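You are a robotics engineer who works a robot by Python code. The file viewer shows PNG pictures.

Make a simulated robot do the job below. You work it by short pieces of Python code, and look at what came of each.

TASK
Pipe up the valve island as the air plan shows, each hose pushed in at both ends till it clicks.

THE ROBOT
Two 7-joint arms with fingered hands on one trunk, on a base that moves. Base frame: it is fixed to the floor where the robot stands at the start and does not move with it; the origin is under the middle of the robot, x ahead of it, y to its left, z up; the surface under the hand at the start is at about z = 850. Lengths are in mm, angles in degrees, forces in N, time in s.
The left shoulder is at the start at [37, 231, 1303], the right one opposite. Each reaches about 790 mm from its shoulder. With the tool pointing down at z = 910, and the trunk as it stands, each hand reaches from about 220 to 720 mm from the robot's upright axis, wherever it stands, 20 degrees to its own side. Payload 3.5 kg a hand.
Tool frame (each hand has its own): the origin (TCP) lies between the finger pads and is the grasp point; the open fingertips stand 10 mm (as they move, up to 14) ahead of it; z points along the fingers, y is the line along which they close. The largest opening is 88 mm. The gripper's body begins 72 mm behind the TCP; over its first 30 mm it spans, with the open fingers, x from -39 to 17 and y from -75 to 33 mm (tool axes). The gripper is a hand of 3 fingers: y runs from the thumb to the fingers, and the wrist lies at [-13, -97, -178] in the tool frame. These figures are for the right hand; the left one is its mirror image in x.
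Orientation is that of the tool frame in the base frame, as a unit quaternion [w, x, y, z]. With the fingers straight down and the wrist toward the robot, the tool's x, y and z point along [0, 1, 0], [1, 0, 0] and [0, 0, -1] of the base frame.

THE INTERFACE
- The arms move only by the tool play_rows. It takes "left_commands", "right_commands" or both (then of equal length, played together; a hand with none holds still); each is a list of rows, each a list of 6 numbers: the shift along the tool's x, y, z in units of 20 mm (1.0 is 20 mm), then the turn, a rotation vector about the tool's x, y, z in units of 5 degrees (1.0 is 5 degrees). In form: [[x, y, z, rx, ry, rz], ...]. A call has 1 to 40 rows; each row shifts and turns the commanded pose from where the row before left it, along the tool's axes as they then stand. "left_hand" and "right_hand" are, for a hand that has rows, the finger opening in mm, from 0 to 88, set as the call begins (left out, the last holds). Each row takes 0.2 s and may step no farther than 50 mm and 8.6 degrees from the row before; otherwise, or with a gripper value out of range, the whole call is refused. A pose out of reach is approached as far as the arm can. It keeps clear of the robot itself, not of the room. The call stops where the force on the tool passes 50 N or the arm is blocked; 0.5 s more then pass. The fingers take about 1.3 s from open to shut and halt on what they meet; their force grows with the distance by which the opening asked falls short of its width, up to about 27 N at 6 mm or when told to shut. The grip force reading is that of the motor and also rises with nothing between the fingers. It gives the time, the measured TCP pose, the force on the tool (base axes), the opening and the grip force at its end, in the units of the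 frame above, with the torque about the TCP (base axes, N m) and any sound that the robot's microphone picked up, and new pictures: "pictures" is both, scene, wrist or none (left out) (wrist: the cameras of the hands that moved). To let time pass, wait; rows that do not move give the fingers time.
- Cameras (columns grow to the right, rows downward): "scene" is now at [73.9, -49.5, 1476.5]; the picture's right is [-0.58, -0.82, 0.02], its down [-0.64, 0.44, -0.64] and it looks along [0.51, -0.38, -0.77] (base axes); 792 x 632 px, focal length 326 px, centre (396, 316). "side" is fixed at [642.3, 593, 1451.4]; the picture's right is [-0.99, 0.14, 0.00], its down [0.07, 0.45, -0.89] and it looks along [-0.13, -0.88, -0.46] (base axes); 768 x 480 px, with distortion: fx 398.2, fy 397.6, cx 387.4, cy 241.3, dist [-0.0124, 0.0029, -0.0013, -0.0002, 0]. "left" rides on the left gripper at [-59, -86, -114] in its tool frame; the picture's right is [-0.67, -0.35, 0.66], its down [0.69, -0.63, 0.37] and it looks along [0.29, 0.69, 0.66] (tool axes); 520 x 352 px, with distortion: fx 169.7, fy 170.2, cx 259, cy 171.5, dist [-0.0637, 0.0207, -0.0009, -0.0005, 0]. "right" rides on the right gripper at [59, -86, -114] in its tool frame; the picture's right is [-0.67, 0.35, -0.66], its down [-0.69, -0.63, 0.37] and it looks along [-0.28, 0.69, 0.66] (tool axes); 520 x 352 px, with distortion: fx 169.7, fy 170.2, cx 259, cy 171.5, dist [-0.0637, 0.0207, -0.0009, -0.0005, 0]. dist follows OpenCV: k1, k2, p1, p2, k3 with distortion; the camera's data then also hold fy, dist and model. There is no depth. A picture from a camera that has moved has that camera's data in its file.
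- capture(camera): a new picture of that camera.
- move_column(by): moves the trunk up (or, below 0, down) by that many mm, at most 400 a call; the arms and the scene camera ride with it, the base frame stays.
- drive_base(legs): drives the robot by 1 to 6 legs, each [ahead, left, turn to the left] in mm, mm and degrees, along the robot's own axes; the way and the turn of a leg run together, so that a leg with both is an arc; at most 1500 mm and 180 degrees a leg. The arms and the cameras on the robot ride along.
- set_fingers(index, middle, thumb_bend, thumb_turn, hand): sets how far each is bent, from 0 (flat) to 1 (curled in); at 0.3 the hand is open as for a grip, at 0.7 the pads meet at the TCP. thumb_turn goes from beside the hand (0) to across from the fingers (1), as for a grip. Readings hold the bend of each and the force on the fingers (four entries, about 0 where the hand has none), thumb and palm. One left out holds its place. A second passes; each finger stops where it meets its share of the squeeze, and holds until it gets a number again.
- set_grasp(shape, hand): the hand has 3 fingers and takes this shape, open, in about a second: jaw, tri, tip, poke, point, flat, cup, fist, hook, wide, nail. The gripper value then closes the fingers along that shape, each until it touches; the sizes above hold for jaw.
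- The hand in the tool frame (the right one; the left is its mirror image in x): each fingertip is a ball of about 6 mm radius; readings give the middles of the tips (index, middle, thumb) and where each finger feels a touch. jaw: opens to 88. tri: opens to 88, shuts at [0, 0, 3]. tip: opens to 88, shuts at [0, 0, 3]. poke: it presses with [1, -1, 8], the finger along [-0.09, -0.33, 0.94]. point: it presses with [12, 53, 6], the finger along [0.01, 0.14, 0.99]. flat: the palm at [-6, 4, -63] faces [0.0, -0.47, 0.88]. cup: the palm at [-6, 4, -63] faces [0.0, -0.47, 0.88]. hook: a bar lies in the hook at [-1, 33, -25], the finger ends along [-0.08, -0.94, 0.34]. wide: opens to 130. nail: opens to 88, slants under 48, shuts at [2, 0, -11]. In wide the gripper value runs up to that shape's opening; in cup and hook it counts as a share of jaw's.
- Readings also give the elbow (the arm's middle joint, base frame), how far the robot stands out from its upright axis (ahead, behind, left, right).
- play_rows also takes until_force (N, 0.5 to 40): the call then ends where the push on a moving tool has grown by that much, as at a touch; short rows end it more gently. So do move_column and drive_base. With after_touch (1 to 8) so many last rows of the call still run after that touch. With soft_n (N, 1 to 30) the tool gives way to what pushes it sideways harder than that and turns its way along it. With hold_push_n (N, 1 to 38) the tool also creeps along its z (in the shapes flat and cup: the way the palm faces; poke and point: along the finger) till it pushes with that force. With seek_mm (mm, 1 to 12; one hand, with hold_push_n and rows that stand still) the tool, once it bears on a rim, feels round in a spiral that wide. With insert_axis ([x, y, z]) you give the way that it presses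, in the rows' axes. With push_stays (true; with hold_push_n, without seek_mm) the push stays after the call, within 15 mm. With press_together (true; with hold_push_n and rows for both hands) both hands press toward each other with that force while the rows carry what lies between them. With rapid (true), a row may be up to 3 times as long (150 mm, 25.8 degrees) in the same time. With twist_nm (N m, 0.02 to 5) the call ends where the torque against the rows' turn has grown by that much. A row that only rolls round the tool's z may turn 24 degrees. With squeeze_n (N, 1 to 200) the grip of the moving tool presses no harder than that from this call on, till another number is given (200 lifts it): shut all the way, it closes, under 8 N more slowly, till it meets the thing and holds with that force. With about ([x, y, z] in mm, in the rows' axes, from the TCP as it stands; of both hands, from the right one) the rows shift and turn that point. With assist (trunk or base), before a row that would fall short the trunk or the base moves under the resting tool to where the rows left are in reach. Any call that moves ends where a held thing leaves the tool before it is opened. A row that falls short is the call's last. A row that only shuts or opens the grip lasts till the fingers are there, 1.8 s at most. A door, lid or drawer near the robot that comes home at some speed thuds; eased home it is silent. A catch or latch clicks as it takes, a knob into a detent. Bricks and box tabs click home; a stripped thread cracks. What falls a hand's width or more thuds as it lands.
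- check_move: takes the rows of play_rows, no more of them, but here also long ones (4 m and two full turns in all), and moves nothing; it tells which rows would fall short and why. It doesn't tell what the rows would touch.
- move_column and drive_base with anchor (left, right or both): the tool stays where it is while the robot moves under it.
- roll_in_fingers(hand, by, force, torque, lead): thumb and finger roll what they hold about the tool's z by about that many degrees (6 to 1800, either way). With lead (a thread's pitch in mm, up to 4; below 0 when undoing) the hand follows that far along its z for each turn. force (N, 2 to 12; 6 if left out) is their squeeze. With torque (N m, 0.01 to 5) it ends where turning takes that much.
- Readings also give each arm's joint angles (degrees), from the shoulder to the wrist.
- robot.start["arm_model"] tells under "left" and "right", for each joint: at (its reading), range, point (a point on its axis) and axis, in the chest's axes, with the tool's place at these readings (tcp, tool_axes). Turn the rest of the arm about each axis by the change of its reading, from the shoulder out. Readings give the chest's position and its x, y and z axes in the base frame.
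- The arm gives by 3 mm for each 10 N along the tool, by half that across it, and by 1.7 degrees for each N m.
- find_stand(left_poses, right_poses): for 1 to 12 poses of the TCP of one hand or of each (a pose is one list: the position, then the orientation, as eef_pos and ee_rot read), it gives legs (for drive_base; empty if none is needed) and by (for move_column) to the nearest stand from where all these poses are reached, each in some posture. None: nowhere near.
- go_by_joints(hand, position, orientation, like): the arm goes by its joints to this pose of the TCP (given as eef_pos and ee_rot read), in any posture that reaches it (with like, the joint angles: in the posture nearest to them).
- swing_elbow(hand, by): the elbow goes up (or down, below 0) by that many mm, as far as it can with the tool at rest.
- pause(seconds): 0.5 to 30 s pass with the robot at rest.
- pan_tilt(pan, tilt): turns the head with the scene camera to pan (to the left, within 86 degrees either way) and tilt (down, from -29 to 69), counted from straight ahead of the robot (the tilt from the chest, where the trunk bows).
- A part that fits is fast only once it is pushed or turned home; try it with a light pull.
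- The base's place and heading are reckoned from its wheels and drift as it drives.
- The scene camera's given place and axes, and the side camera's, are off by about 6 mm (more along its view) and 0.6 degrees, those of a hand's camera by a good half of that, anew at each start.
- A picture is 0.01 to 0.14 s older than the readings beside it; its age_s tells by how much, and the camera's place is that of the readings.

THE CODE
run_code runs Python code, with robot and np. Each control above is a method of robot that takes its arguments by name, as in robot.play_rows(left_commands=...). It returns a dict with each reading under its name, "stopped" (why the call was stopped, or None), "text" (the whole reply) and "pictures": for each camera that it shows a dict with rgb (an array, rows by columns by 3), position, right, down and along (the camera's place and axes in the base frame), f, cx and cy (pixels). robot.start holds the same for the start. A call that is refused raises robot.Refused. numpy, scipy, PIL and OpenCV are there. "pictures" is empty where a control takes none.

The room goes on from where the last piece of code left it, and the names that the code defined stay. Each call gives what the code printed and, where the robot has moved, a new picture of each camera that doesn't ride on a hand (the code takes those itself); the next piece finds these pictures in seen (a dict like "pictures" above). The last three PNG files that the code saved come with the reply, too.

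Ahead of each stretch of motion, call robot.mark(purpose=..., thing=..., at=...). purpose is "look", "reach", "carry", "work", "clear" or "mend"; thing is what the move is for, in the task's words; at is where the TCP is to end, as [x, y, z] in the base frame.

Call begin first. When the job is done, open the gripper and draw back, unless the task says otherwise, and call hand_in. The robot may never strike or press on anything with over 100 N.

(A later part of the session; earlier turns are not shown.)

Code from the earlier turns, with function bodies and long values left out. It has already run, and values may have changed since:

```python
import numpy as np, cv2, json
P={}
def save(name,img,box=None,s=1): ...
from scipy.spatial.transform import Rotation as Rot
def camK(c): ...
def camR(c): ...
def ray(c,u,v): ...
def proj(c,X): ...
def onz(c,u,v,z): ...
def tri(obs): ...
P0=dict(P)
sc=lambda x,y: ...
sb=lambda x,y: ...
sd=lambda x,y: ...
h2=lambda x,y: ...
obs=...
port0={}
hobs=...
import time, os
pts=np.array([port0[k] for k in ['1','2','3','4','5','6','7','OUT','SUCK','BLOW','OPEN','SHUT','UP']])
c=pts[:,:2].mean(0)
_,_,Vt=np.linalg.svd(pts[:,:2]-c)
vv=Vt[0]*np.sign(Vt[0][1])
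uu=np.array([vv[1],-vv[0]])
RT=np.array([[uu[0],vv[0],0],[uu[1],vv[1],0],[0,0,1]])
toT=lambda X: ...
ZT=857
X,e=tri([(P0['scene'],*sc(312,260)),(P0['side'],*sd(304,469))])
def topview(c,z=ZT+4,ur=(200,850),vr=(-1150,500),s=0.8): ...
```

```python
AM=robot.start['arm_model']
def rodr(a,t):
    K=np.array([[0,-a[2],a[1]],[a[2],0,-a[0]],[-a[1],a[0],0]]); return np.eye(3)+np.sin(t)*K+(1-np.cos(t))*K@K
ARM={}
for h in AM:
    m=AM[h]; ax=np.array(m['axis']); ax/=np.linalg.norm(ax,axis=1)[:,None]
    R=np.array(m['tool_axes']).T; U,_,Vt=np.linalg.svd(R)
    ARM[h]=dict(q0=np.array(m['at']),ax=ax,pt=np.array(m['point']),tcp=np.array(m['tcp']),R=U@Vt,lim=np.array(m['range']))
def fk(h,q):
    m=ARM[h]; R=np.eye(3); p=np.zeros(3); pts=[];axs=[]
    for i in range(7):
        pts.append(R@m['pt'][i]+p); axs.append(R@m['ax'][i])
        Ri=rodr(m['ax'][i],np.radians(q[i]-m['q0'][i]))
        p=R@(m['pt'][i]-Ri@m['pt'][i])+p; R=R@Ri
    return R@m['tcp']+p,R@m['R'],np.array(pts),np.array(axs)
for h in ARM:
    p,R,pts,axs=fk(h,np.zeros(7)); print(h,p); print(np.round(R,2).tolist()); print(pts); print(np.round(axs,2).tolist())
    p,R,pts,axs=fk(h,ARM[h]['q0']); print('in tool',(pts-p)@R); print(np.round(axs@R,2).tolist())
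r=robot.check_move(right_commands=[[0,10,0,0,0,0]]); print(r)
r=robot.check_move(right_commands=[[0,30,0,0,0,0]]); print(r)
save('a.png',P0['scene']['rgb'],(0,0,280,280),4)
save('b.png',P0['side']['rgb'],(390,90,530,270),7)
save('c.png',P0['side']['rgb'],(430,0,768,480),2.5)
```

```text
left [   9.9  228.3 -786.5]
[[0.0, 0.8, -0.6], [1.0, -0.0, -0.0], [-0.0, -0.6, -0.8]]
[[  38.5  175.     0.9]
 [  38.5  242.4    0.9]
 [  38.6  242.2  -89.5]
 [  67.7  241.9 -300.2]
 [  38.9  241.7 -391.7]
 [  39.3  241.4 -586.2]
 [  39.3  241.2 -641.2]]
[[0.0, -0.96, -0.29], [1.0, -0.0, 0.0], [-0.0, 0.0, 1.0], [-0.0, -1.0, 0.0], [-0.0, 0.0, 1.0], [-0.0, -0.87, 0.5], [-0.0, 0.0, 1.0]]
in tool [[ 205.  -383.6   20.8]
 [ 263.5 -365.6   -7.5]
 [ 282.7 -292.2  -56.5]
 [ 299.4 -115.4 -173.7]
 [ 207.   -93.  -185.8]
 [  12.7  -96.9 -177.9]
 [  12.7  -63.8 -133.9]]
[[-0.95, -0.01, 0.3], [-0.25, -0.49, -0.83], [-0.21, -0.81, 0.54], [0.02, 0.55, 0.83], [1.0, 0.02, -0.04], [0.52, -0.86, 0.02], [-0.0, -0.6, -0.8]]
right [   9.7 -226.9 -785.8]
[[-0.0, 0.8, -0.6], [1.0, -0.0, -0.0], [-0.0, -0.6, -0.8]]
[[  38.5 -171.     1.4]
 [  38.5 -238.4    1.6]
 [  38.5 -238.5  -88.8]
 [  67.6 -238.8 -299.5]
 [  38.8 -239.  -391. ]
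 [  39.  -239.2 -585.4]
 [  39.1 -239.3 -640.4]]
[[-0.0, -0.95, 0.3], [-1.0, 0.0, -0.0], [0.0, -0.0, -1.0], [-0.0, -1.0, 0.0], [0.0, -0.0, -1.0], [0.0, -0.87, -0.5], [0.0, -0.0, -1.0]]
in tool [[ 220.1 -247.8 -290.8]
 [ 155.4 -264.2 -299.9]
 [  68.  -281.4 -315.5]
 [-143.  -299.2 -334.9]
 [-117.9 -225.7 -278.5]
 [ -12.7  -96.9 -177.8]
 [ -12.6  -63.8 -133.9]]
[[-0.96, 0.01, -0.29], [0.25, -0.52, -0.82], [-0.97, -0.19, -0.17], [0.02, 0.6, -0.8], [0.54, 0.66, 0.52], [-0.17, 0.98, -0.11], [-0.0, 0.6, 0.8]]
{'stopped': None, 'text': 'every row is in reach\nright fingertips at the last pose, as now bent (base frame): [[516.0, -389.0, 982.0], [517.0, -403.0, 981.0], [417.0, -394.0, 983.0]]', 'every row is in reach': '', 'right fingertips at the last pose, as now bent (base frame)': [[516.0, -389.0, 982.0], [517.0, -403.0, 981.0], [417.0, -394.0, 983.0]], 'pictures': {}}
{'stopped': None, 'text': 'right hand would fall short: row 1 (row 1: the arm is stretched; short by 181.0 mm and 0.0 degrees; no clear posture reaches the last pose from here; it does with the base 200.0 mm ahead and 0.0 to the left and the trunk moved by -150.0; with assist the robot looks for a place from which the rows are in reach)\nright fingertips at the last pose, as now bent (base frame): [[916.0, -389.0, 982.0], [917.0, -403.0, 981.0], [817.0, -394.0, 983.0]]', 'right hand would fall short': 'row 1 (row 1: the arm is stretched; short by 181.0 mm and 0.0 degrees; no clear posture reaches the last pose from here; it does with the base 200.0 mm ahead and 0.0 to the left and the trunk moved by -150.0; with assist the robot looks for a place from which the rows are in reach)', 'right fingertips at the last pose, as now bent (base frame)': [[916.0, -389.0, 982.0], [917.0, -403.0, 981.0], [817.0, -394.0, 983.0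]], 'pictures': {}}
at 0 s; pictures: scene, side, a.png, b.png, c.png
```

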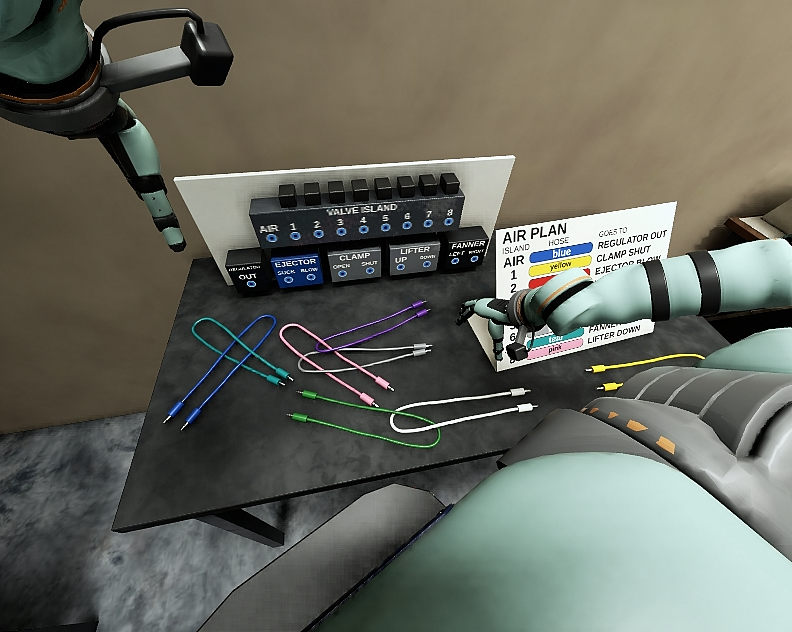

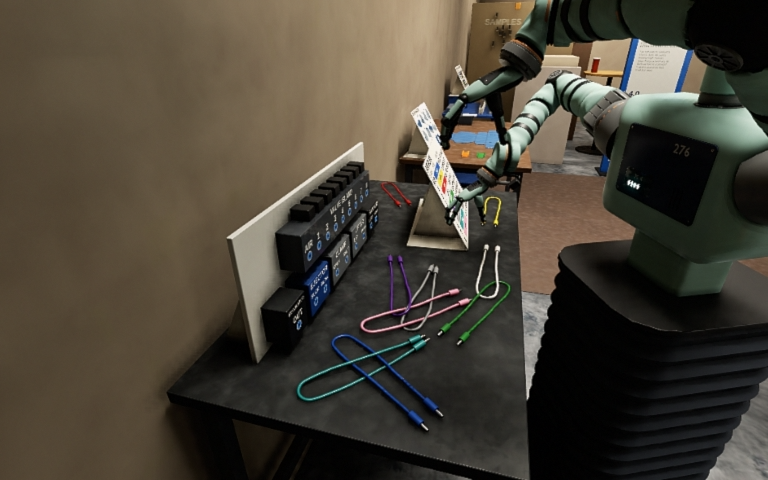

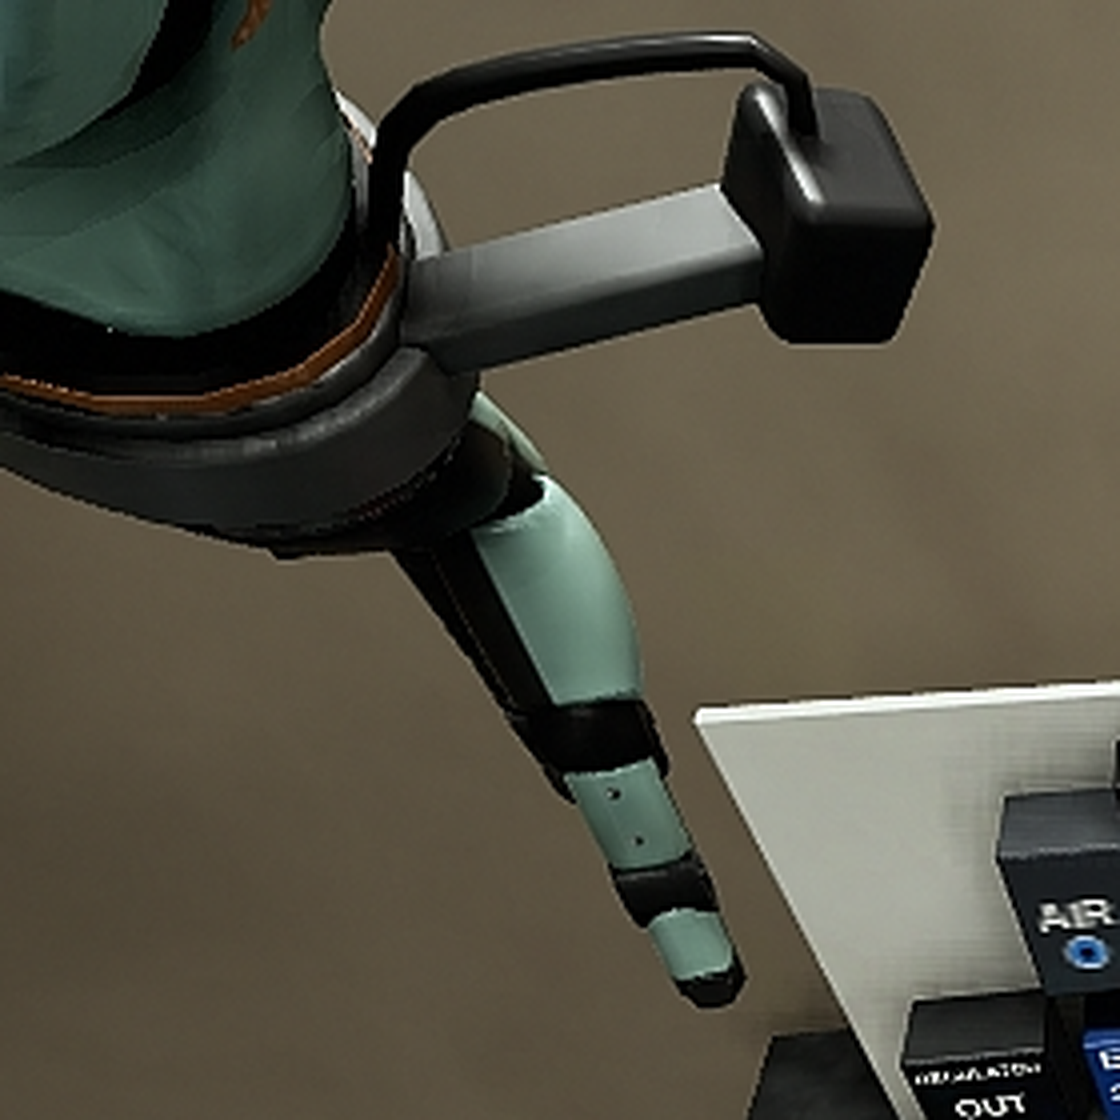

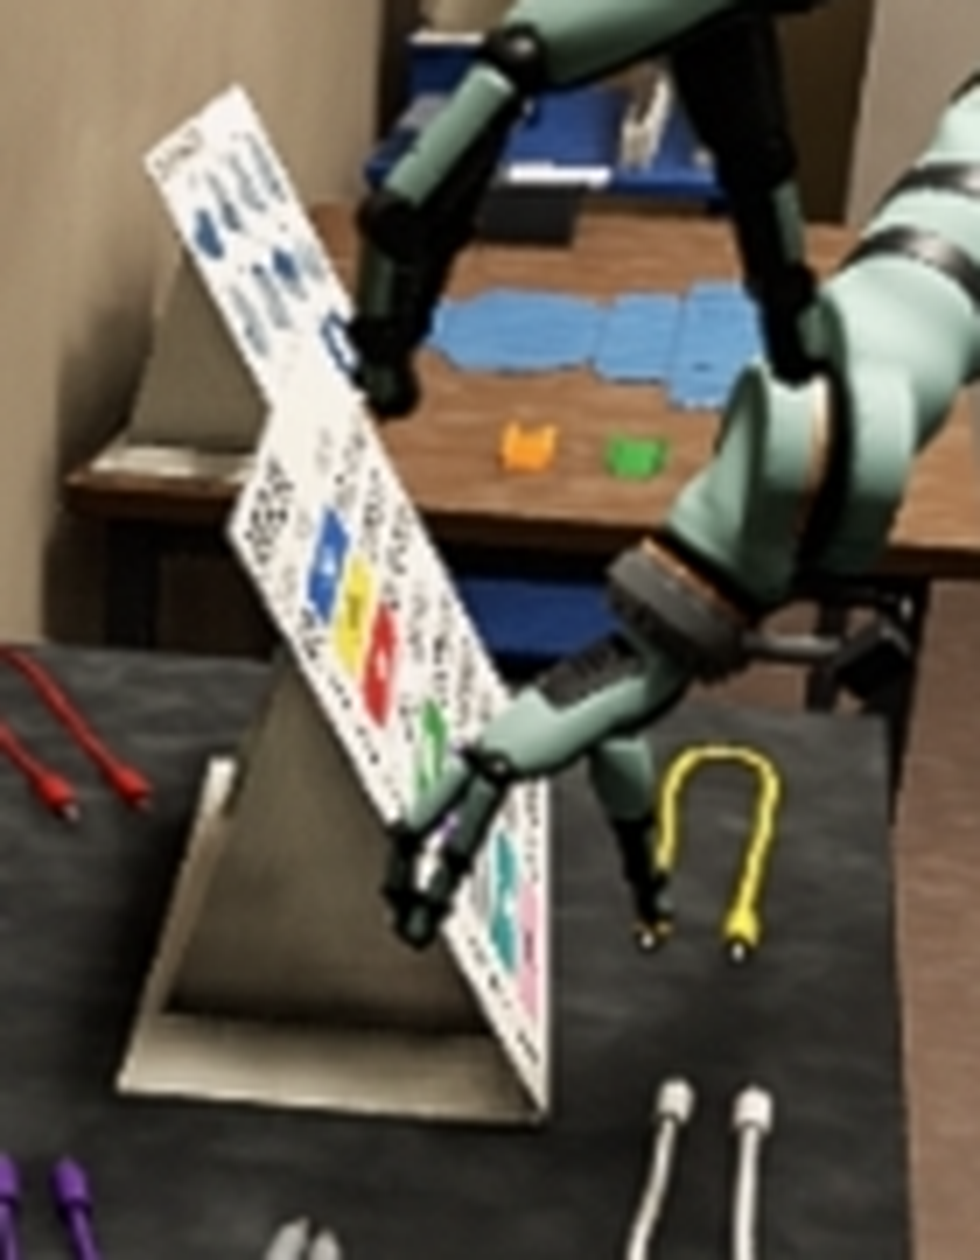

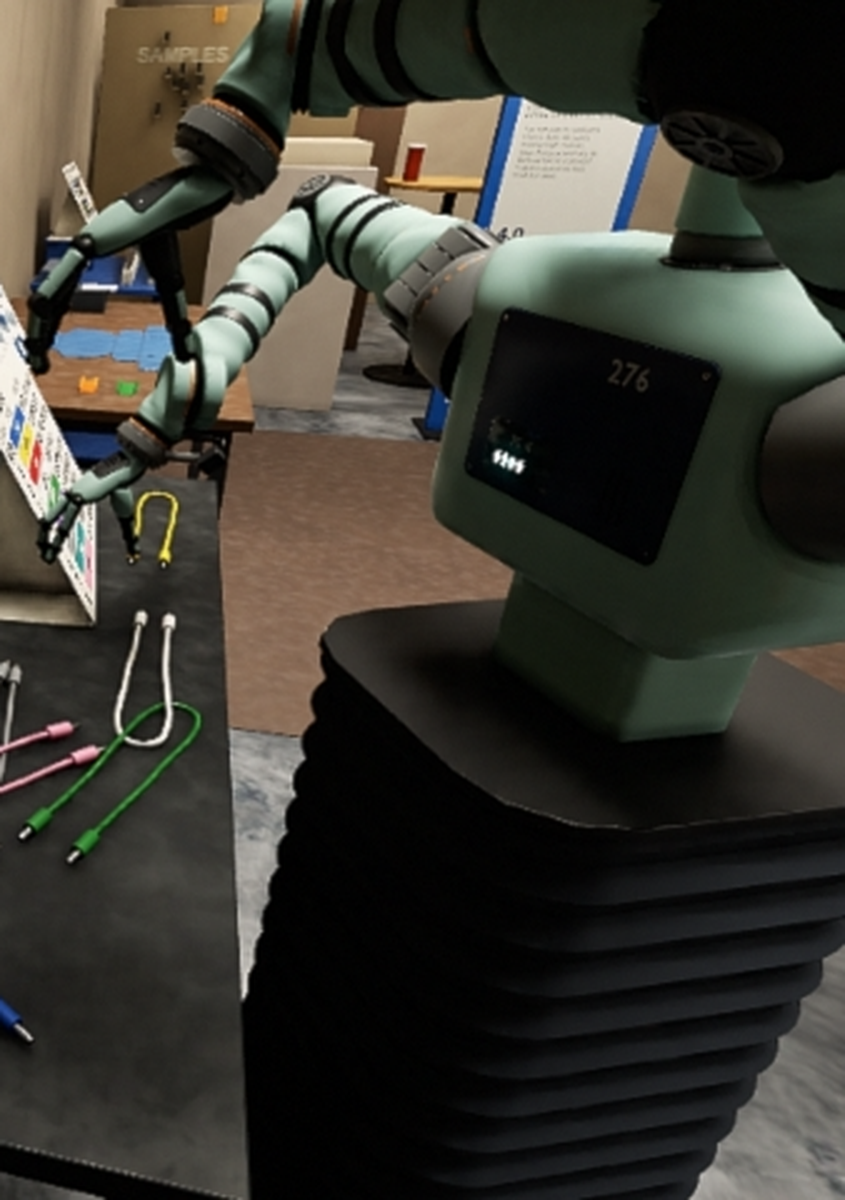

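```python
s25=lambda x,y:(430+x/2.5,y/2.5)
for h in [960,1000,1040,1080]:
    print(h,'scene',[onz(P0['scene'],*p,h)[:2] for p in [(203,625),(300,548),(365,497),(389,485),(432,491),(447,506)]])
    print('   side',[onz(P0['side'],*s25(*p),h)[:2] for p in [(845,808),(595,828),(505,803),(325,645),(335,617),(380,607),(505,600)]])
s7=lambda x,y:(390+x/7,90+y/7)
for z in [750,800,857]:
    print('next table',z,[toT(onz(P0['side'],*p,z)) for p in [s7(68,483),s7(900,548),(531,168)]],toT(onz(P0['scene'],727,220,z)))
X,e=tri([(P0['scene'],727,220),(P0['side'],*s7(68,483))]);print(toT(X),e)
print('stand',[toT(onz(P0['side'],*s7(*p),860)) for p in [(545,1112),(120,1085),(212,760),(165,1012),(490,1030)]])
save('a.png',P0['scene']['rgb'],(600,170,792,400),5)
```

```text
960 scene [array([166.6, 145. ]), array([169.4,  23.9]), array([171.1, -75.4]), array([ 164.3, -111.8]), array([ 122.7, -157.6]), array([  96.2, -162.9])]
   side [array([-177.4,   97. ]), array([33.8, 88.6]), array([80.8, 51.1]), array([  88.5, -204. ]), array([  46.3, -258.6]), array([ -14.2, -273. ]), array([-160. , -268.3])]
1000 scene [array([159.4, 129.9]), array([162. ,  18.3]), array([163.6, -73.4]), array([ 157.3, -107. ]), array([ 118.9, -149.3]), array([  94.4, -154.1])]
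   side [array([-110.7,  137.3]), array([ 83.3, 129.6]), array([126.5,  95.2]), array([ 133.6, -139.1]), array([  94.9, -189.3]), array([  39.2, -202.5]), array([ -94.6, -198.2])]
1040 scene [array([152.2, 114.9]), array([154.6,  12.6]), array([156. , -71.4]), array([ 150.3, -102.1]), array([ 115.2, -140.9]), array([  92.7, -145.3])]
   side [array([-44. , 177.7]), array([132.9, 170.7]), array([172.2, 139.4]), array([178.7, -74.2]), array([ 143.4, -120. ]), array([  92.6, -132. ]), array([ -29.3, -128.1])]
1080 scene [array([145. ,  99.8]), array([147.2,   6.9]), array([148.5, -69.4]), array([143.3, -97.3]), array([ 111.4, -132.5]), array([  91. , -136.5])]
   side [array([ 22.8, 218.1]), array([182.4, 211.7]), array([217.9, 183.5]), array([223.8,  -9.4]), array([191.9, -50.7]), array([146.1, -61.5]), array([ 36., -58.])]
next table 750 [array([  953.4, -1675.3,   750. ]), array([  211. , -1667.6,   750. ]), array([  138.1, -1694.2,   750. ])] [  910.4 -1522.6   750. ]
next table 800 [array([  910.3, -1498.7,   800. ]), array([  220.8, -1491.5,   800. ]), array([  153. , -1516.3,   800. ])] [  853.8 -1418.9   800. ]
next table 857 [array([  861.1, -1297.4,   857. ]), array([  231.9, -1290.9,   857. ]), array([  170.1, -1313.4,   857. ])] [  789.2 -1300.6   857. ]
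[  894.5 -1475.8   789.7] [[1.5, -5.4], [1.6, 2.9]]
stand [array([ 399.9, -330. ,  860. ]), array([ 590. , -304.5,  860. ]), array([ 631. , -723.1,  860. ]), array([ 586.2, -384.5,  860. ]), array([ 433. , -406.7,  860. ])]
at 0 s; pictures: a.png
```

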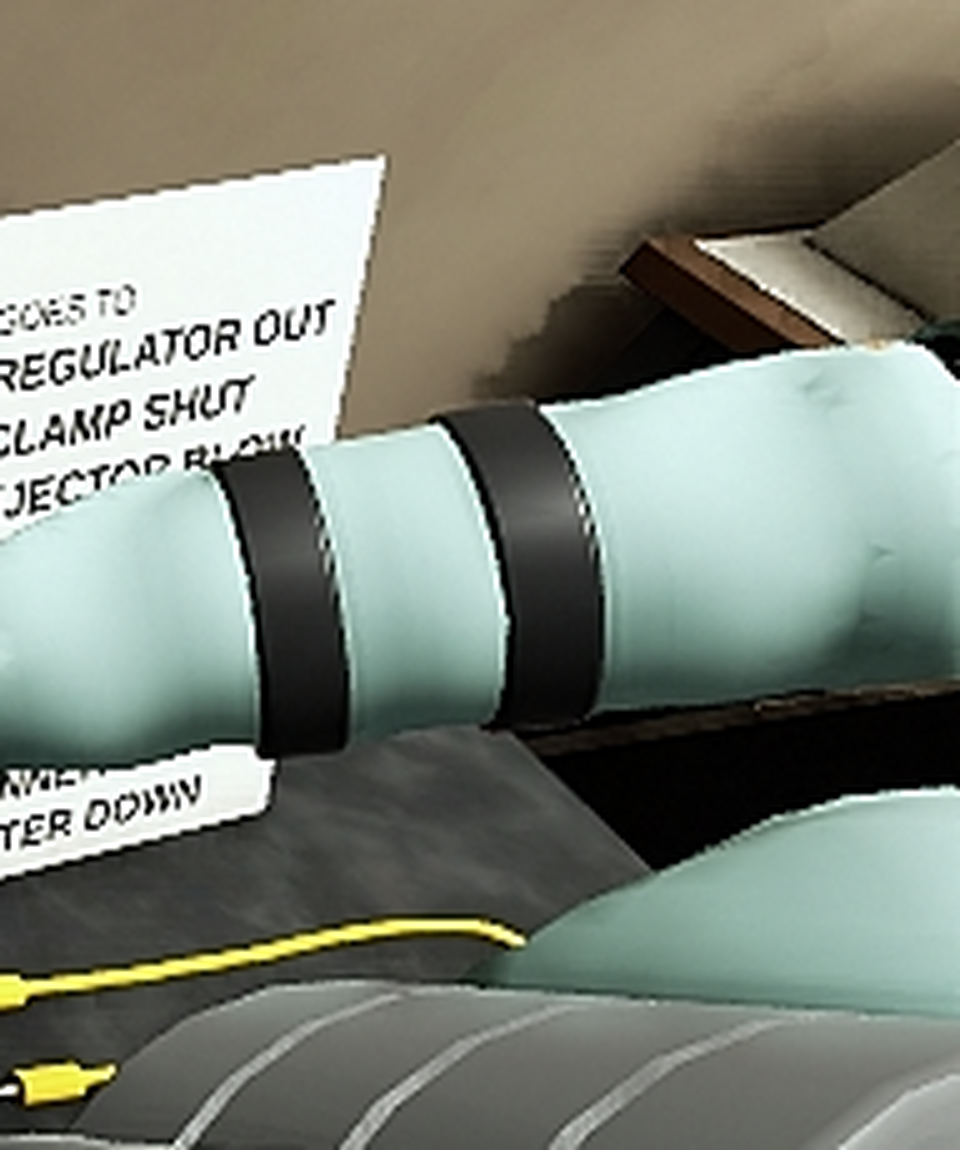

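```python
lib=r'''
def vrodr(a,t):
    K=np.array([[0,-a[2],a[1]],[a[2],0,-a[0]],[-a[1],a[0],0]]); t=np.asarray(t)[:,None,None]
    return np.eye(3)+np.sin(t)*K+(1-np.cos(t))*(K@K)
Z0={}
for h in ARM:
    p,R,pts,axs=fk(h,np.zeros(7)); Z0[h]=dict(p=p,R=R,pts=pts,ax=axs,Wt=(pts[5]-p)@R)
def sp1(a,p,q):
    pp=p-(p@a)[...,None]*a; qq=q-(q@a)[...,None]*a
    return np.arctan2(np.cross(pp,qq)@a,(pp*qq).sum(-1))
def sp2(a1,a2,p,q,sg):
    # R(a1,t1)R(a2,t2)p=q
    c=a1@a2; al=(c*(p@a2)-(q@a1))/(c*c-1); be=(c*(q@a1)-(p@a2))/(c*c-1); n=np.cross(a1,a2)
    g2=((p*p).sum(-1)-al**2-be**2-2*al*be*c)/(n@n); ok=g2>=0
    z=al[:,None]*a1+be[:,None]*a2+(sg*np.sqrt(np.maximum(g2,0)))[:,None]*n
    return sp1(a1,z,q),sp1(a2,p,z),ok
Q4=np.radians(np.arange(2,144.1,0.5))
for h in Z0:
    z=Z0[h]; w=(vrodr(z['ax'][3],Q4)@(z['pts'][5]-z['pts'][3]))+z['pts'][3]-z['pts'][1]; d=np.linalg.norm(w,axis=1); i=np.argmax(d); z['d4']=d[i:][::-1]; z['q4']=Q4[i:][::-1]
def ik_all(h,p,R,q1s=None,marg=3):
    z=Z0[h]; ax=z['ax']; pts=z['pts']; W=p+R@z['Wt']
    if q1s is None: q1s=np.arange(-63,168,4.)
    q1=np.radians(np.asarray(q1s,float)); R1=vrodr(ax[0],q1)
    Wl=np.einsum('nji,j->ni',R1,W-pts[0])+pts[0]-pts[1]; d=np.linalg.norm(Wl,axis=1)
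    ok=(d<z['d4'][-1])&(d>z['d4'][0]); out=[]
    if not ok.any(): return np.zeros((0,7))
    q1,R1,Wl,d=q1[ok],R1[ok],Wl[ok],d[ok]
    q4=np.interp(d,z['d4'],z['q4']); R4=vrodr(ax[3],q4)
    w=R4@(pts[5]-pts[3])+pts[3]-pts[1]
    for s in (1,-1):
        q2,q3,ok2=sp2(ax[1],ax[2],w,Wl,s)
        Ra=R1@vrodr(ax[1],q2)@vrodr(ax[2],q3)@R4
        Rw=np.transpose(Ra,(0,2,1))@(R@z['R'].T)
        t=Rw@ax[6]
        for s2 in (1,-1):
            q5,q6,ok3=sp2(ax[4],ax[5],np.tile(ax[6],(len(t),1)),t,s2)
            R7=np.transpose(vrodr(ax[4],q5)@vrodr(ax[5],q6),(0,2,1))@Rw
            e=np.array([1.,0,0]); q7=sp1(ax[6],np.tile(e,(len(t),1)),R7@e)
            Q=np.degrees(np.c_[q1,q2,q3,q4,q5,q6,q7]); L=ARM[h]['lim']
            g=ok2&ok3&(Q>L[:,0]+marg).all(1)&(Q<L[:,1]-marg).all(1)
            out.append(Q[g])
    return np.vstack(out)
def vfk(h,Q):
    z=Z0[h]; n=len(Q); R=np.tile(np.eye(3),(n,1,1)); p=np.zeros((n,3)); pts=[]
    for i in range(7):
        pts.append(R@z['pts'][i]+p); Ri=vrodr(z['ax'][i],np.radians(Q[:,i]))
        p=np.einsum('nij,nj->ni',R,z['pts'][i]-Ri@z['pts'][i])+p; R=R@Ri
    return R@z['p']+p,R@z['R'],np.stack(pts,1)
HS=np.array([[-13,-97,-178,50],[-13,-75,-149,44],[-13,-55,-122,40],[-11,-30,-88,30],[-8,-5,-65,22],[-3,25,-50,18],[-3,25,-27,15],[-3,-38,-60,17],[0,-28,-30,11],[62,-93,-121,27],[30,-80,-125,14]],float)
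def hand_sph(h):
    s=HS.copy()
    if h=='left': s[:,0]*=-1
    return s
def arm_sph(h,Q):
    p,R,pts=vfk(h,Q); S=pts[:,1];E=pts[:,3];F=pts[:,4];W=pts[:,5]
    C=[S+(E-S)*t for t in (.3,.53,.76,1)]+[F+(W-F)*t for t in (-.2,0.05,.3,.55,.8)]
    r=[60,55,52,55,50,47,43,42,46]
    hs=hand_sph(h); H=np.einsum('nij,kj->nki',R,hs[:,:3])+p[:,None]
    return np.concatenate([np.stack(C,1),H],1),np.r_[r,hs[:,3]]
def dbox(X,lo,hi):
    d=np.maximum(np.array(lo)-X,X-np.array(hi)); return np.linalg.norm(np.maximum(d,0),axis=-1)+np.minimum(d.max(-1),0)
def obst(X):
    D={}
    D['table']=dbox(X,[240,-905,800],[896,398,ZT]); D['plate']=dbox(X,[772,-440,ZT],[784,285,1146])
    D['island']=dbox(X,[710,-305,1003],[772,155,1097]); D['sol']=dbox(X,[722,-297,1090],[765,92,1135]); D['low']=dbox(X,[710,-395,ZT],[772,240,975])
    D['wall']=905-X[...,0]
    o=STAND['o']; Y=(X-o)@STAND['R']   # x back, y left, z up
    D['sbase']=dbox(Y,[0,-STAND['w'],0],[195,0,8])
    Yp=Y@STAND['Rp']; D['plan']=dbox(Yp,[-2,-STAND['w'],0],[6,0,STAND['L']])
    D['ssup']=np.maximum(np.maximum(dbox(Y,[20,-STAND['w']+70,0],[190,-70,225]),-Yp[...,0]),(Y[...,0]-190)*0.96+Y[...,2]*0.27)
    return D
def set_stand(o,yaw,w,L,lean):
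    global STAND
    STAND=dict(o=np.array(o,float),R=Rot.from_euler('z',yaw,degrees=True).as_matrix(),w=w,L=L,Rp=Rot.from_euler('y',lean,degrees=True).as_matrix())
def selfclear(C,r):
    C=C[:,3:]; r=r[3:]
    d=np.minimum(dbox(C,[-100,-160,-185],[135,160,60]),dbox(C,[-140,-150,-900],[170,150,-250])-8)
    d=np.minimum(d,np.linalg.norm(C-np.array([20,0,200]),axis=-1)-125)
    return (d-r).min(1)
def chestT(u,v,head,dz):
    Rb=Rot.from_euler('z',head,degrees=True).as_matrix()
    return np.array([u,v,0])+Rb@np.array([-18,-2,1274.7+dz]),Rb@Rot.from_euler('y',1.8,degrees=True).as_matrix()
def clear(h,Q,ch,names=False):
    C,r=arm_sph(h,Q); X=C@ch[1].T+ch[0]; D=obst(X)
    A=np.stack([D[k]-r for k in D]); 
    if names:
        return [(list(D)[np.unravel_index(A[:,i].argmin(),A[:,i].shape)[0]],int(np.unravel_index(A[:,i].argmin(),A[:,i].shape)[1]),round(float(A[:,i].min()))) for i in range(len(Q))]
    return A[:,:,:9].min((0,2)),A[:,:,9:].min((0,2)),selfclear(C,r)
def ikT(h,p,R,ch,**k):
    return ik_all(h,ch[1].T@(p-ch[0]),ch[1].T@R,**k)
def graspR(h,th,tilt,cam='back',roll=0,pitch=0):
    # plug points along th (deg from +u toward +v), pitch = nose up
    f=np.array([np.cos(np.radians(th)),np.sin(np.radians(th)),0]); up=np.array([0,0,1.]); left=np.cross(up,f)
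    t=np.radians(tilt); zz=np.sin(t)*f-np.cos(t)*up
    y=left if (h=='right')==(cam=='back') else -left
    R=np.c_[np.cross(y,zz),y,zz]
    R=rodr(f,np.radians(roll))@R
    return rodr(-left,np.radians(pitch))@R
def best(h,p,R,ch):
    Q=ikT(h,np.array(p,float),R,ch)
    if not len(Q): return None
    a,b,s=clear(h,Q,ch); L=ARM[h]['lim']; m=np.minimum(Q-L[:,0],L[:,1]-Q); m[:,3]=np.minimum(Q[:,3]-25,L[3,1]-Q[:,3])
    sc=np.minimum(np.minimum(a,s+10),2*m.min(1)); i=sc.argmax()
    return dict(q=Q[i],score=sc[i],arm=a[i],hand=b[i],slf=s[i],n=int((sc>10).sum()))
'''
exec(lib)
set_stand([398,-318,ZT],5.2,430,300,30.5)
for h in ARM:
    p,R,_,_=fk(h,ARM[h]['q0']); Q=ik_all(h,p,R,[ARM[h]['q0'][0]]); print(Q)
ch0=chestT(0,0,23.8,0)
print(clear('right',ARM['right']['q0'][None],ch0,True),clear('left',ARM['left']['q0'][None],ch0,True))
t=time.time()
res=[]
for name,pp in [('redA',(703,-632,865)),('redB',(665,-657,865))]:
  for h,cam in [('left','back'),('right','fwd'),('right','back'),('left','fwd')]:
    for roll in (-15,0,15):
      R=graspR(h,123,25,cam,roll); bb=[]
      for head in range(-90,91,15):
        for v in range(-1100,-100,50):
          for dz in (-200,-100,0,100):
            b=best(h,pp,R,chestT(20,v,head,dz))
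            if b: bb.append((b['score'],b['hand'],head,v,dz))
      bb.sort(reverse=True); print(name,h,cam,roll,np.array(bb[:4]).round().tolist())
print(time.time()-t)
```

```text
[[ 121.    39.1  -76.3  104.5  120.8 -107.8  126.8]
 [ 121.    39.1  -76.3  104.5 -128.1  107.8 -122.2]]
[[-57.1  93.7  20.1 137.6  38.6 -41.4  78.8]]
[('plan', 15, 68)] [('sol', 15, 358)]
redA left back -15 [[51.0, 16.0, -60.0, -1100.0, -200.0], [51.0, 16.0, -60.0, -1050.0, -200.0], [49.0, 16.0, -60.0, -1000.0, -200.0], [48.0, 16.0, -75.0, -900.0, -200.0]]
redA left back 0 [[50.0, 19.0, -60.0, -1100.0, -200.0], [50.0, 19.0, -60.0, -1050.0, -200.0], [50.0, 19.0, -75.0, -950.0, -200.0], [49.0, 19.0, -75.0, -900.0, -200.0]]
redA left back 15 [[59.0, 11.0, -60.0, -1000.0, -200.0], [59.0, 11.0, -60.0, -1050.0, -200.0], [58.0, 11.0, -60.0, -950.0, -200.0], [58.0, 11.0, -75.0, -850.0, -200.0]]
redA right fwd -15 [[76.0, 7.0, 90.0, -1100.0, -200.0], [76.0, 7.0, 90.0, -1050.0, -200.0], [76.0, 7.0, 75.0, -1050.0, -200.0], [76.0, 7.0, 75.0, -1000.0, -200.0]]
redA right fwd 0 [[73.0, 13.0, 90.0, -1050.0, -200.0], [73.0, 13.0, 90.0, -1000.0, -200.0], [73.0, 13.0, 75.0, -950.0, -200.0], [72.0, 13.0, 90.0, -1100.0, -200.0]]
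redA right fwd 15 [[80.0, 9.0, 90.0, -1000.0, -200.0], [80.0, 9.0, 90.0, -950.0, -200.0], [78.0, 9.0, 75.0, -850.0, -200.0], [78.0, 9.0, 90.0, -900.0, -200.0]]
redA right back -15 [[52.0, 11.0, 90.0, -850.0, -200.0], [50.0, 11.0, 75.0, -800.0, -200.0], [48.0, 11.0, 90.0, -800.0, -200.0], [46.0, 11.0, 90.0, -650.0, -100.0]]
redA right back 0 [[-8.0, 19.0, 90.0, -650.0, -100.0], [-10.0, 19.0, 75.0, -600.0, -100.0], [-11.0, 19.0, 90.0, -700.0, -100.0], [-13.0, 19.0, 90.0, -600.0, -100.0]]
redA right back 15 []
redA left fwd -15 [[42.0, 9.0, -75.0, -800.0, -200.0], [37.0, 9.0, -90.0, -650.0, -100.0], [35.0, 9.0, -90.0, -600.0, -100.0], [35.0, 9.0, -75.0, -700.0, -100.0]]
redA left fwd 0 [[-38.0, 16.0, -90.0, -650.0, -200.0], [-39.0, 16.0, -75.0, -700.0, -200.0], [-40.0, 16.0, -90.0, -600.0, -200.0], [-40.0, 16.0, -90.0, -700.0, -200.0]]
redA left fwd 15 []
redB left back -15 [[51.0, 14.0, -60.0, -1050.0, -200.0], [51.0, 14.0, -60.0, -1100.0, -200.0], [50.0, 14.0, -60.0, -1000.0, -200.0], [49.0, 14.0, -45.0, -1100.0, -200.0]]
redB left back 0 [[42.0, 18.0, -75.0, -1000.0, -200.0], [42.0, 18.0, -60.0, -1100.0, -200.0], [41.0, 18.0, -75.0, -950.0, -200.0], [41.0, 18.0, -60.0, -1050.0, -200.0]]
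redB left back 15 [[44.0, 11.0, -75.0, -1000.0, -200.0], [44.0, 11.0, -75.0, -950.0, -200.0], [43.0, 11.0, -60.0, -1100.0, -200.0], [42.0, 11.0, -60.0, -1050.0, -200.0]]
redB right fwd -15 [[77.0, 14.0, 75.0, -1050.0, -200.0], [77.0, 14.0, 90.0, -1100.0, -200.0], [77.0, 14.0, 90.0, -1050.0, -200.0], [77.0, 14.0, 75.0, -1100.0, -200.0]]
redB right fwd 0 [[67.0, 14.0, 90.0, -1050.0, -200.0], [67.0, 14.0, 75.0, -1050.0, -200.0], [67.0, 14.0, 90.0, -1100.0, -200.0], [66.0, 14.0, 90.0, -1000.0, -200.0]]
redB right fwd 15 [[66.0, 9.0, 90.0, -1050.0, -200.0], [65.0, 9.0, 90.0, -1000.0, -200.0], [65.0, 9.0, 75.0, -950.0, -200.0], [65.0, 9.0, 75.0, -1000.0, -200.0]]
redB right back -15 [[71.0, 10.0, 90.0, -900.0, -200.0], [70.0, 10.0, 75.0, -850.0, -200.0], [66.0, 10.0, 75.0, -800.0, -200.0], [65.0, 10.0, 75.0, -900.0, -200.0]]
redB right back 0 [[40.0, 19.0, 75.0, -800.0, -200.0], [38.0, 19.0, 90.0, -900.0, -200.0], [37.0, 19.0, 75.0, -750.0, -200.0], [36.0, 19.0, 90.0, -800.0, -200.0]]
redB right back 15 [[-29.0, 16.0, 90.0, -650.0, -100.0], [-30.0, 16.0, 90.0, -700.0, -100.0], [-30.0, 16.0, 90.0, -650.0, -200.0], [-30.0, 16.0, 90.0, -700.0, -200.0]]
redB left fwd -15 [[58.0, 9.0, -90.0, -900.0, -200.0], [58.0, 9.0, -60.0, -850.0, -200.0], [56.0, 9.0, -60.0, -900.0, -200.0], [55.0, 9.0, -60.0, -950.0, -200.0]]
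redB left fwd 0 [[35.0, 16.0, -90.0, -850.0, -200.0], [24.0, 16.0, -75.0, -750.0, -200.0], [22.0, 16.0, -90.0, -650.0, -100.0], [21.0, 16.0, -75.0, -700.0, -100.0]]
redB left fwd 15 [[-44.0, 16.0, -90.0, -650.0, -200.0], [-46.0, 16.0, -90.0, -600.0, -200.0], [-47.0, 16.0, -75.0, -650.0, -200.0], [-54.0, 16.0, -90.0, -550.0, -200.0]]
33.89154314994812
at 0 s; pictures: none, as the robot has not moved
```

```python
print('leg foot',[toT(onz(P0['scene'],*p,0)) for p in [(283,533),(279,546)]],'leg top',[toT(onz(P0['scene'],*p,820)) for p in [(197,518),(243,510)]])
PT={k:toT(v) for k,v in port0.items()}
picks={'blue':((406,304,865),150),'teal':((466,145,865),-128),'pink':((411,-68,865),-130),'green':((368,101,865),70),'purple':((583,-194,865),-75),'grey':((470,-160,865),-90),'white':((306,-333,865),-90),'yellow':((315,-533,865),88)}
def row(h,ch):
    out=[]
    for k,(p,th) in picks.items():
        s=[]
        for cam,t in (('back',25),('fwd',35)):
            b=best(h,p,graspR(h,th,t,cam),ch); s.append('%3d'%min(99,b['score']) if b else '  .')
        out.append('/'.join(s))
    o2=[]
    for k in ['OUT','SUCK','OPEN','SHUT','UP','DOWN','LEFT','RIGHT','AIR','4','8']:
        b=best(h,PT[k]-[20,0,0],graspR(h,0,25),ch); b2=best(h,PT[k]-[60,0,0],graspR(h,0,25),ch); o2.append('%4d'%min(99,b['score'],b2['score']) if b and b2 else '   .')
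    return ' '.join(out)+' |'+''.join(o2)
print(list(picks),['OUT','SUCK','OPEN','SHUT','UP','DOWN','LEFT','RIGHT','AIR','4','8'])
for head,u in ((0,50),(-30,20),(-60,20)):
  for dz in (-150,-50):
    for v in (0,-100,-200,-300,-500):
        print('L',head,dz,'%4d'%v,row('left',chestT(u,v,head,dz)))
for head,u in ((0,50),(24,0)):
  for dz in (-150,-50):
    for v in (100,0,-100,-200):
        print('R',head,dz,'%4d'%v,row('right',chestT(u,v,head,dz)))
```

```text
leg foot [array([312.2, 348.8,   0. ]), array([274. , 362.6,   0. ])] leg top [array([238.3, 290.7, 820. ]), array([235.3, 215. , 820. ])]
['blue', 'teal', 'pink', 'green', 'purple', 'grey', 'white', 'yellow'] ['OUT', 'SUCK', 'OPEN', 'SHUT', 'UP', 'DOWN', 'LEFT', 'RIGHT', 'AIR', '4', '8']
L 0 -150    0  48/ 93  77/ 76  57/ 66  11/ 78   ./ 54   ./ 73   ./  .   ./  . |  63  66  43   2   .   .   .   .  69  16   .
L 0 -150 -100  39/ 72  77/ 88  93/ 52   ./ 74   ./ 76  66/ 58  39/  5   ./  . |  40  61  64  52  18   .   .   .  62  57   .
L 0 -150 -200  63/ 39  68/ 99  95/ 53   ./ 58   ./ 86  96/ 40  71/  5   ./  . |   .  34  65  66  56  37   .   .  33  69  16
L 0 -150 -300  92/  .  65/ 76  84/ 66  11/ 55  11/ 75  99/ 36  70/  0   ./  . |   .   .  47  62  67  63  46  21   .  62  56
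L 0 -150 -500  39/  .   ./  .  73/ 99  75/ 88   ./ 90  87/ 70  44/  .  11/ 44 |   .   .   .   .  25  53  65  18   .   .  61
L 0 -50    0  45/ 79  65/ 99  19/ 90  25/ 69   ./ 37   ./ 70   ./  .   ./  . |  40  43   9   .   .   .   .   .  69  18   .
L 0 -50 -100  32/ 53  74/ 99  77/ 77  18/ 73   ./ 74  33/ 82  23/-10   ./  . |   3  37  41  23   .   .   .   .  63  58   .
L 0 -50 -200  83/  .  65/ 96  95/ 77  16/ 68   ./ 99  71/ 65  66/-10   ./  . |   .  -9  42  43  30  -2   .   .  34  70  18
L 0 -50 -300  99/  .  34/ 42  98/ 90  29/ 79   ./ 99  84/ 62  72/-10   ./  . |   .   .  16  37  43  39  15   .   .  63  58
L 0 -50 -500   ./  .   ./  .  89/ 83  93/ 99   ./ 99  61/ 92  64/ 14   0/ 28 |   .   .   .   .   .  26  42  15   .   .  62
L -30 -150    0  22/ 94  89/ 50  99/ 26   ./ 55  18/ 55  99/ 45  70/ 41   ./  . |  99  91  61  59  59  46   .   .  91  89   9
L -30 -150 -100  27/ 91  90/ 68  79/ 19   ./ 32  39/ 59  99/ 18  64/ 45   ./  . |  94  93  65  62  60  60  59  20  99  91  79
L -30 -150 -200  42/ 78  88/ 65  64/ 29   ./ 21  32/ 45  87/  7  56/  9   ./  . |  50  89  70  67  62  62  60  36  84  91  89
L -30 -150 -300  65/  .  84/ 73  63/ 46   ./ 32  35/ 39  84/ 13  28/  .  43/  . |   .  42  74  72  67  65  61  34  35  97  91
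L -30 -150 -500  45/  .   ./  .  66/ 62  74/ 50  42/ 67  92/ 54  18/  .  30/ 48 |   .   .   .  44  75  75  70  22   .  36  97
L -30 -50    0  31/ 99  99/ 70  99/ 52   7/ 79   ./ 77  80/ 69  58/ 45   ./  . |  99  93  71  64  60  14   .   .  89  91  11
L -30 -50 -100  40/ 96  99/ 89  99/ 45   ./ 56  40/ 80  99/ 46  68/ 38   ./  . |  79  93  73  73  69  66  37   .  99  90  80
L -30 -50 -200  64/ 45  99/ 97  84/ 51  12/ 46  37/ 69  99/ 34  67/ -2   ./  . |  24  74  74  73  72  64  62  32  89  89  91
L -30 -50 -300  84/  .  85/ 63  82/ 69  33/ 51  38/ 64  99/ 36  51/-24  29/  . |   .  12  76  74  73  74  72  31  39  99  90
L -30 -50 -500   1/  .   ./  .  99/ 94  78/ 88  36/ 88  99/ 77  36/ 18  44/ 49 |   .   .   .  14  67  76  68  19   .  40  99
L -60 -150    0   ./ 60  54/ 47  52/  .   ./ 10  36/ 30  71/  .  57/ 44   ./  . |  62  58  55  62  57  50  53  41  64  62  80
L -60 -150 -100  25/ 71  61/ 77  39/  7   ./  .  31/ 16  56/  .  38/  8  -2/  . |  68  62  58  55  56  53  48  42  87  56  72
L -60 -150 -200  61/ 64  62/ 78  30/ 29   ./  8  31/ 17  50/  .   8/  .  71/ 28 |  49  64  60  58  55  56  54  38  74  64  62
L -60 -150 -300  70/  .  72/ 45  47/ 63  35/ 27  36/ 24  42/ 12   ./  .  71/ 46 |   .  39  62  62  54  56  55  36  29  86  57
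L -60 -150 -500   ./  .   ./  .  71/ 46  46/ 75  25/ 66  66/ 70   8/  .   ./ 27 |   .   .   .  41  69  59  54  18   .  30  85
L -60 -50    0  19/ 84  76/ 59  71/ 22   ./ 36  38/ 63  91/ 29  62/ 68   ./  . |  78  75  67  65  63  68  66  38  61  59  84
L -60 -50 -100  37/ 97  71/ 90  56/ 38   ./ 26  35/ 41  74/ 17  59/ 16   ./  . |  86  79  71  68  64  64  65  39  78  54  70
L -60 -50 -200  47/ 26  77/ 86  53/ 57  25/ 34  36/ 37  69/ 27  31/-22  65/  . |  23  81  74  72  69  67  64  37  74  61  59
L -60 -50 -300  75/  .  89/ 18  60/ 72  41/ 50  39/ 42  71/ 43  14/  .  59/ 49 |   .   7  75  75  73  69  68  33  34  78  54
L -60 -50 -500   ./  .   ./  .  85/ 58  54/ 86  41/ 89  86/ 83  35/ 21   6/ 31 |   .   .   .  11  73  76  57  16   .  35  78
R 0 -150  100   ./ 74  42/  .  54/ 89  72/ 14  75/ 17  32/ 66   ./ 52  27/ 72 |   .  44  67  46  29 -18   .   .  44  68 -13
R 0 -150    0   ./ 31   ./  .  70/ 76  96/ 35  66/  .  44/ 59   ./ 47  85/ 78 |   .   .  53  39  21 -19 -33 -34   .  66  47
R 0 -150 -100   ./  .   ./  .  48/ 36  62/ 35  58/  .  69/ 26   ./ 55  91/ 57 |   .   .   6  26  10 -23 -33 -35   .  44  49
R 0 -150 -200   ./  .   ./  .   ./  .  13/  .  57/  .  65/  .   ./ 56  66/ 22 |   .   .   .   .  -8 -30 -32 -34   .   .  50
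R 0 -50  100   ./ 58  27/  .  46/ 75  93/  7  85/  .  55/ 68  18/ 69   ./ 38 |   .   9  43  41  22   .   .   .  44  69  -6
R 0 -50    0   ./  .   ./  .  57/ 49  86/  7  67/  .  65/ 40   ./ 61  81/ 99 |   .   .  25  40  19 -26 -36   .   .  67  52
R 0 -50 -100   ./  .   ./  .  34/  .  48/  7  60/  .  75/  .  -5/ 55  91/ 78 |   .   .   .  11   7 -29 -32 -35   .  45  55
R 0 -50 -200   ./  .   ./  .   ./  .   ./  .  59/  .  54/  .  -5/ 55  85/ 46 |   .   .   .   . -21 -31 -35 -37   .   .  56
R 24 -150  100   ./ 97  69/ 35  30/ 81  49/  .  60/ 50  15/ 71   ./ 44  19/ 54 |  66  66  66  64  34 -13 -35   .  91  87  35
R 24 -150    0   ./ 97  54/  .  56/ 67  68/ 23  55/ 45  21/ 66   ./ 31  65/ 66 |   4  62  52  42  30 -14 -29 -36  62  76  46
R 24 -150 -100   ./ 14   ./  .  74/ 60  86/ 61  46/  6  43/ 58   ./ 34  54/ 63 |   .   .  50  36  24 -17 -33 -34   .  75  46
R 24 -150 -200   ./  .   ./  .  67/ 32  84/ 45  44/  .  57/ 24   ./ 46  54/ 30 |   .   .  26  30  14 -23 -33 -34   .  63  48
R 24 -50  100   ./ 99  64/  .  38/ 96  70/  8  80/ 36  38/ 85  27/ 65   ./  8 |  45  68  74  75  31 -19   .   .  92  99  38
R 24 -50    0   ./ 67  13/  .  56/ 80  88/ 43  62/  8  46/ 80   9/ 55  82/ 95 |   .  40  73  68  27 -21 -33 -34  63  91  54
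R 24 -50 -100   ./  .   ./  .  67/ 58  97/ 62  53/  .  53/ 52   ./ 52  87/ 81 |   .   .  53  52  20 -24 -33 -34   .  85  55
R 24 -50 -200   ./  .   ./  .  50/  .  58/ 40  52/  .  54/  .   9/ 47  78/ 45 |   .   .   .  34  11 -29 -32 -34   .  64  55
at 0 s; pictures: none, as the robot has not moved
```

```python
print('wheel',[onz(P0['left'],*h2(*p),z) for p,z in [((790,620),100),((800,690),100),((860,622),150),((790,620),200)]])
# plan cells
pl=[toT(x) for x in []]
def plan_pt(u,v):
    c=P0['scene']; r=toT(ray(c,u,v)); o=toT(c['position']); n=STAND['R']@STAND['Rp'][:,0]
    return o+r*((STAND['o']-o)@n)/(r@n)
a1,a8=plan_pt(599,245+16),plan_pt(589,341); b1,b8=plan_pt(655,250),plan_pt(643,330)
print(a1,a8,b1,b8)
cells=np.array([[ (a1+(a8-a1)*i/7)*(1-t)+(b1+(b8-b1)*i/7)*t for t in (0,.25,.5,.75,1,1.2)] for i in range(2,7)]).reshape(-1,3)
def visible(h,q,ch,eye,X):
    C,r=arm_sph(h,q[None]); C=C[0]@ch[1].T+ch[0]
    d=X-eye; L=np.linalg.norm(d,axis=1); d/=L[:,None]; t=np.clip((C-eye)@d.T,0,L); dist=np.linalg.norm(C[:,None]-eye-t[...,None]*d[None],axis=-1)
    return (dist>r[:,None]*0.9).all(0)
for dz in (0,-50):
  ch=chestT(-1,-1.4,23.7,dz); eye=toT(P0['scene']['position'])+[0,0,dz]
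  if dz==0: print('now',visible('right',ARM['right']['q0'],ch,eye,cells).reshape(5,6).sum(1))
  for p in [(575,-170,935)]:
    Q=ikT('right',np.array(p,float),graspR('right',-75,25),ch,q1s=np.arange(-60,168,10.)); a,b,s=clear('right',Q,ch)
    for q,aa,ss in zip(Q,a,s):
        print(dz,q.round(),round(aa),round(ss),(fk('right',q)[2][3]@ch[1].T+ch[0]).round(),visible('right',q,ch,eye,cells).reshape(5,6).sum(1))
save('a.png',P0['left']['rgb'],(340,280,520,352),6)
```

```text
wheel [array([199.7, 171.7, 100. ]), array([ 89.8, 258.5, 100. ]), array([155.3,  33.5, 150. ]), array([208.9, 151.5, 200. ])]
[ 518.6 -549.2 1025.3] [ 423.3 -550.9  864. ] [ 531.  -696.7 1023.6] [ 432.7 -707.   855.8]
now [0 0 0 0 0]
0 [ 20. -12.  30. 108.  -1. -87.  -4.] 91 -30 [ 197. -117.  999.] [6 6 6 6 6]
0 [ 20. -12.  30. 108. 129.  87. 125.] 91 -30 [ 197. -117.  999.] [6 6 6 6 6]
0 [ 20.  53. -30. 108.  43. -99.  70.] 86 225 [ 307. -373. 1102.] [6 5 3 2 1]
0 [ 30.  63. -47. 108.  48. -94.  81.] 84 231 [ 338. -385. 1158.] [1 0 0 0 0]
0 [ 40.  69. -61. 109.  50. -90.  89.] 85 231 [ 358. -383. 1196.] [0 0 0 0 0]
0 [ 50.  71. -75. 109.  51. -86.  94.] 88 231 [ 372. -375. 1227.] [0 0 0 0 0]
0 [ 60.  72. -88. 109.  51. -82.  99.] 91 231 [ 384. -363. 1254.] [0 0 0 0 0]
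0 [  70.   72. -101.  109.   51.  -78.  104.] 96 231 [ 395. -348. 1279.] [0 0 0 0 0]
0 [  80.   70. -115.  109.   51.  -74.  109.] 104 231 [ 405. -328. 1305.] [0 0 0 0 0]
0 [  90.   65. -129.  108.   50.  -68.  116.] 117 231 [ 414. -298. 1331.] [0 0 0 0 0]
-50 [  20.   -2.   21.  113.   11. -105.   10.] 36 20 [ 224. -159.  947.] [6 6 6 6 6]
-50 [ 30. -18.  39. 113.  -4. -93. -13.] 65 -36 [215. -70. 975.] [6 6 6 6 6]
-50 [ 20.  -2.  21. 113. 126. 105. 124.] 36 20 [ 224. -159.  947.] [6 6 6 6 6]
-50 [ 30. -18.  39. 113. 121.  93. 111.] 65 -36 [215. -70. 975.] [6 6 6 6 6]
-50 [  20.   51.  -21.  113.   50. -110.   67.] 69 232 [ 307. -368. 1048.] [6 6 6 5 4]
-50 [  30.   65.  -39.  113.   56. -102.   80.] 74 235 [ 339. -391. 1119.] [2 1 0 0 0]
-50 [ 40.  72. -54. 114.  58. -96.  87.] 77 235 [ 355. -392. 1162.] [0 0 0 0 0]
-50 [ 50.  75. -67. 114.  58. -92.  91.] 81 235 [ 367. -387. 1195.] [0 0 0 0 0]
-50 [ 60.  77. -80. 114.  58. -87.  95.] 85 235 [ 376. -379. 1222.] [0 0 0 0 0]
-50 [ 70.  77. -93. 114.  58. -83.  99.] 89 235 [ 383. -368. 1246.] [0 0 0 0 0]
-50 [  80.   76. -106.  114.   57.  -79.  102.] 95 235 [ 390. -354. 1270.] [0 0 0 0 0]
-50 [  90.   74. -119.  114.   57.  -74.  107.] 103 235 [ 396. -335. 1295.] [0 0 0 0 0]
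-50 [ 100.   69. -133.  113.   55.  -68.  112.] 116 235 [ 402. -307. 1322.] [0 0 0 0 0]
at 0 s; pictures: a.png
```

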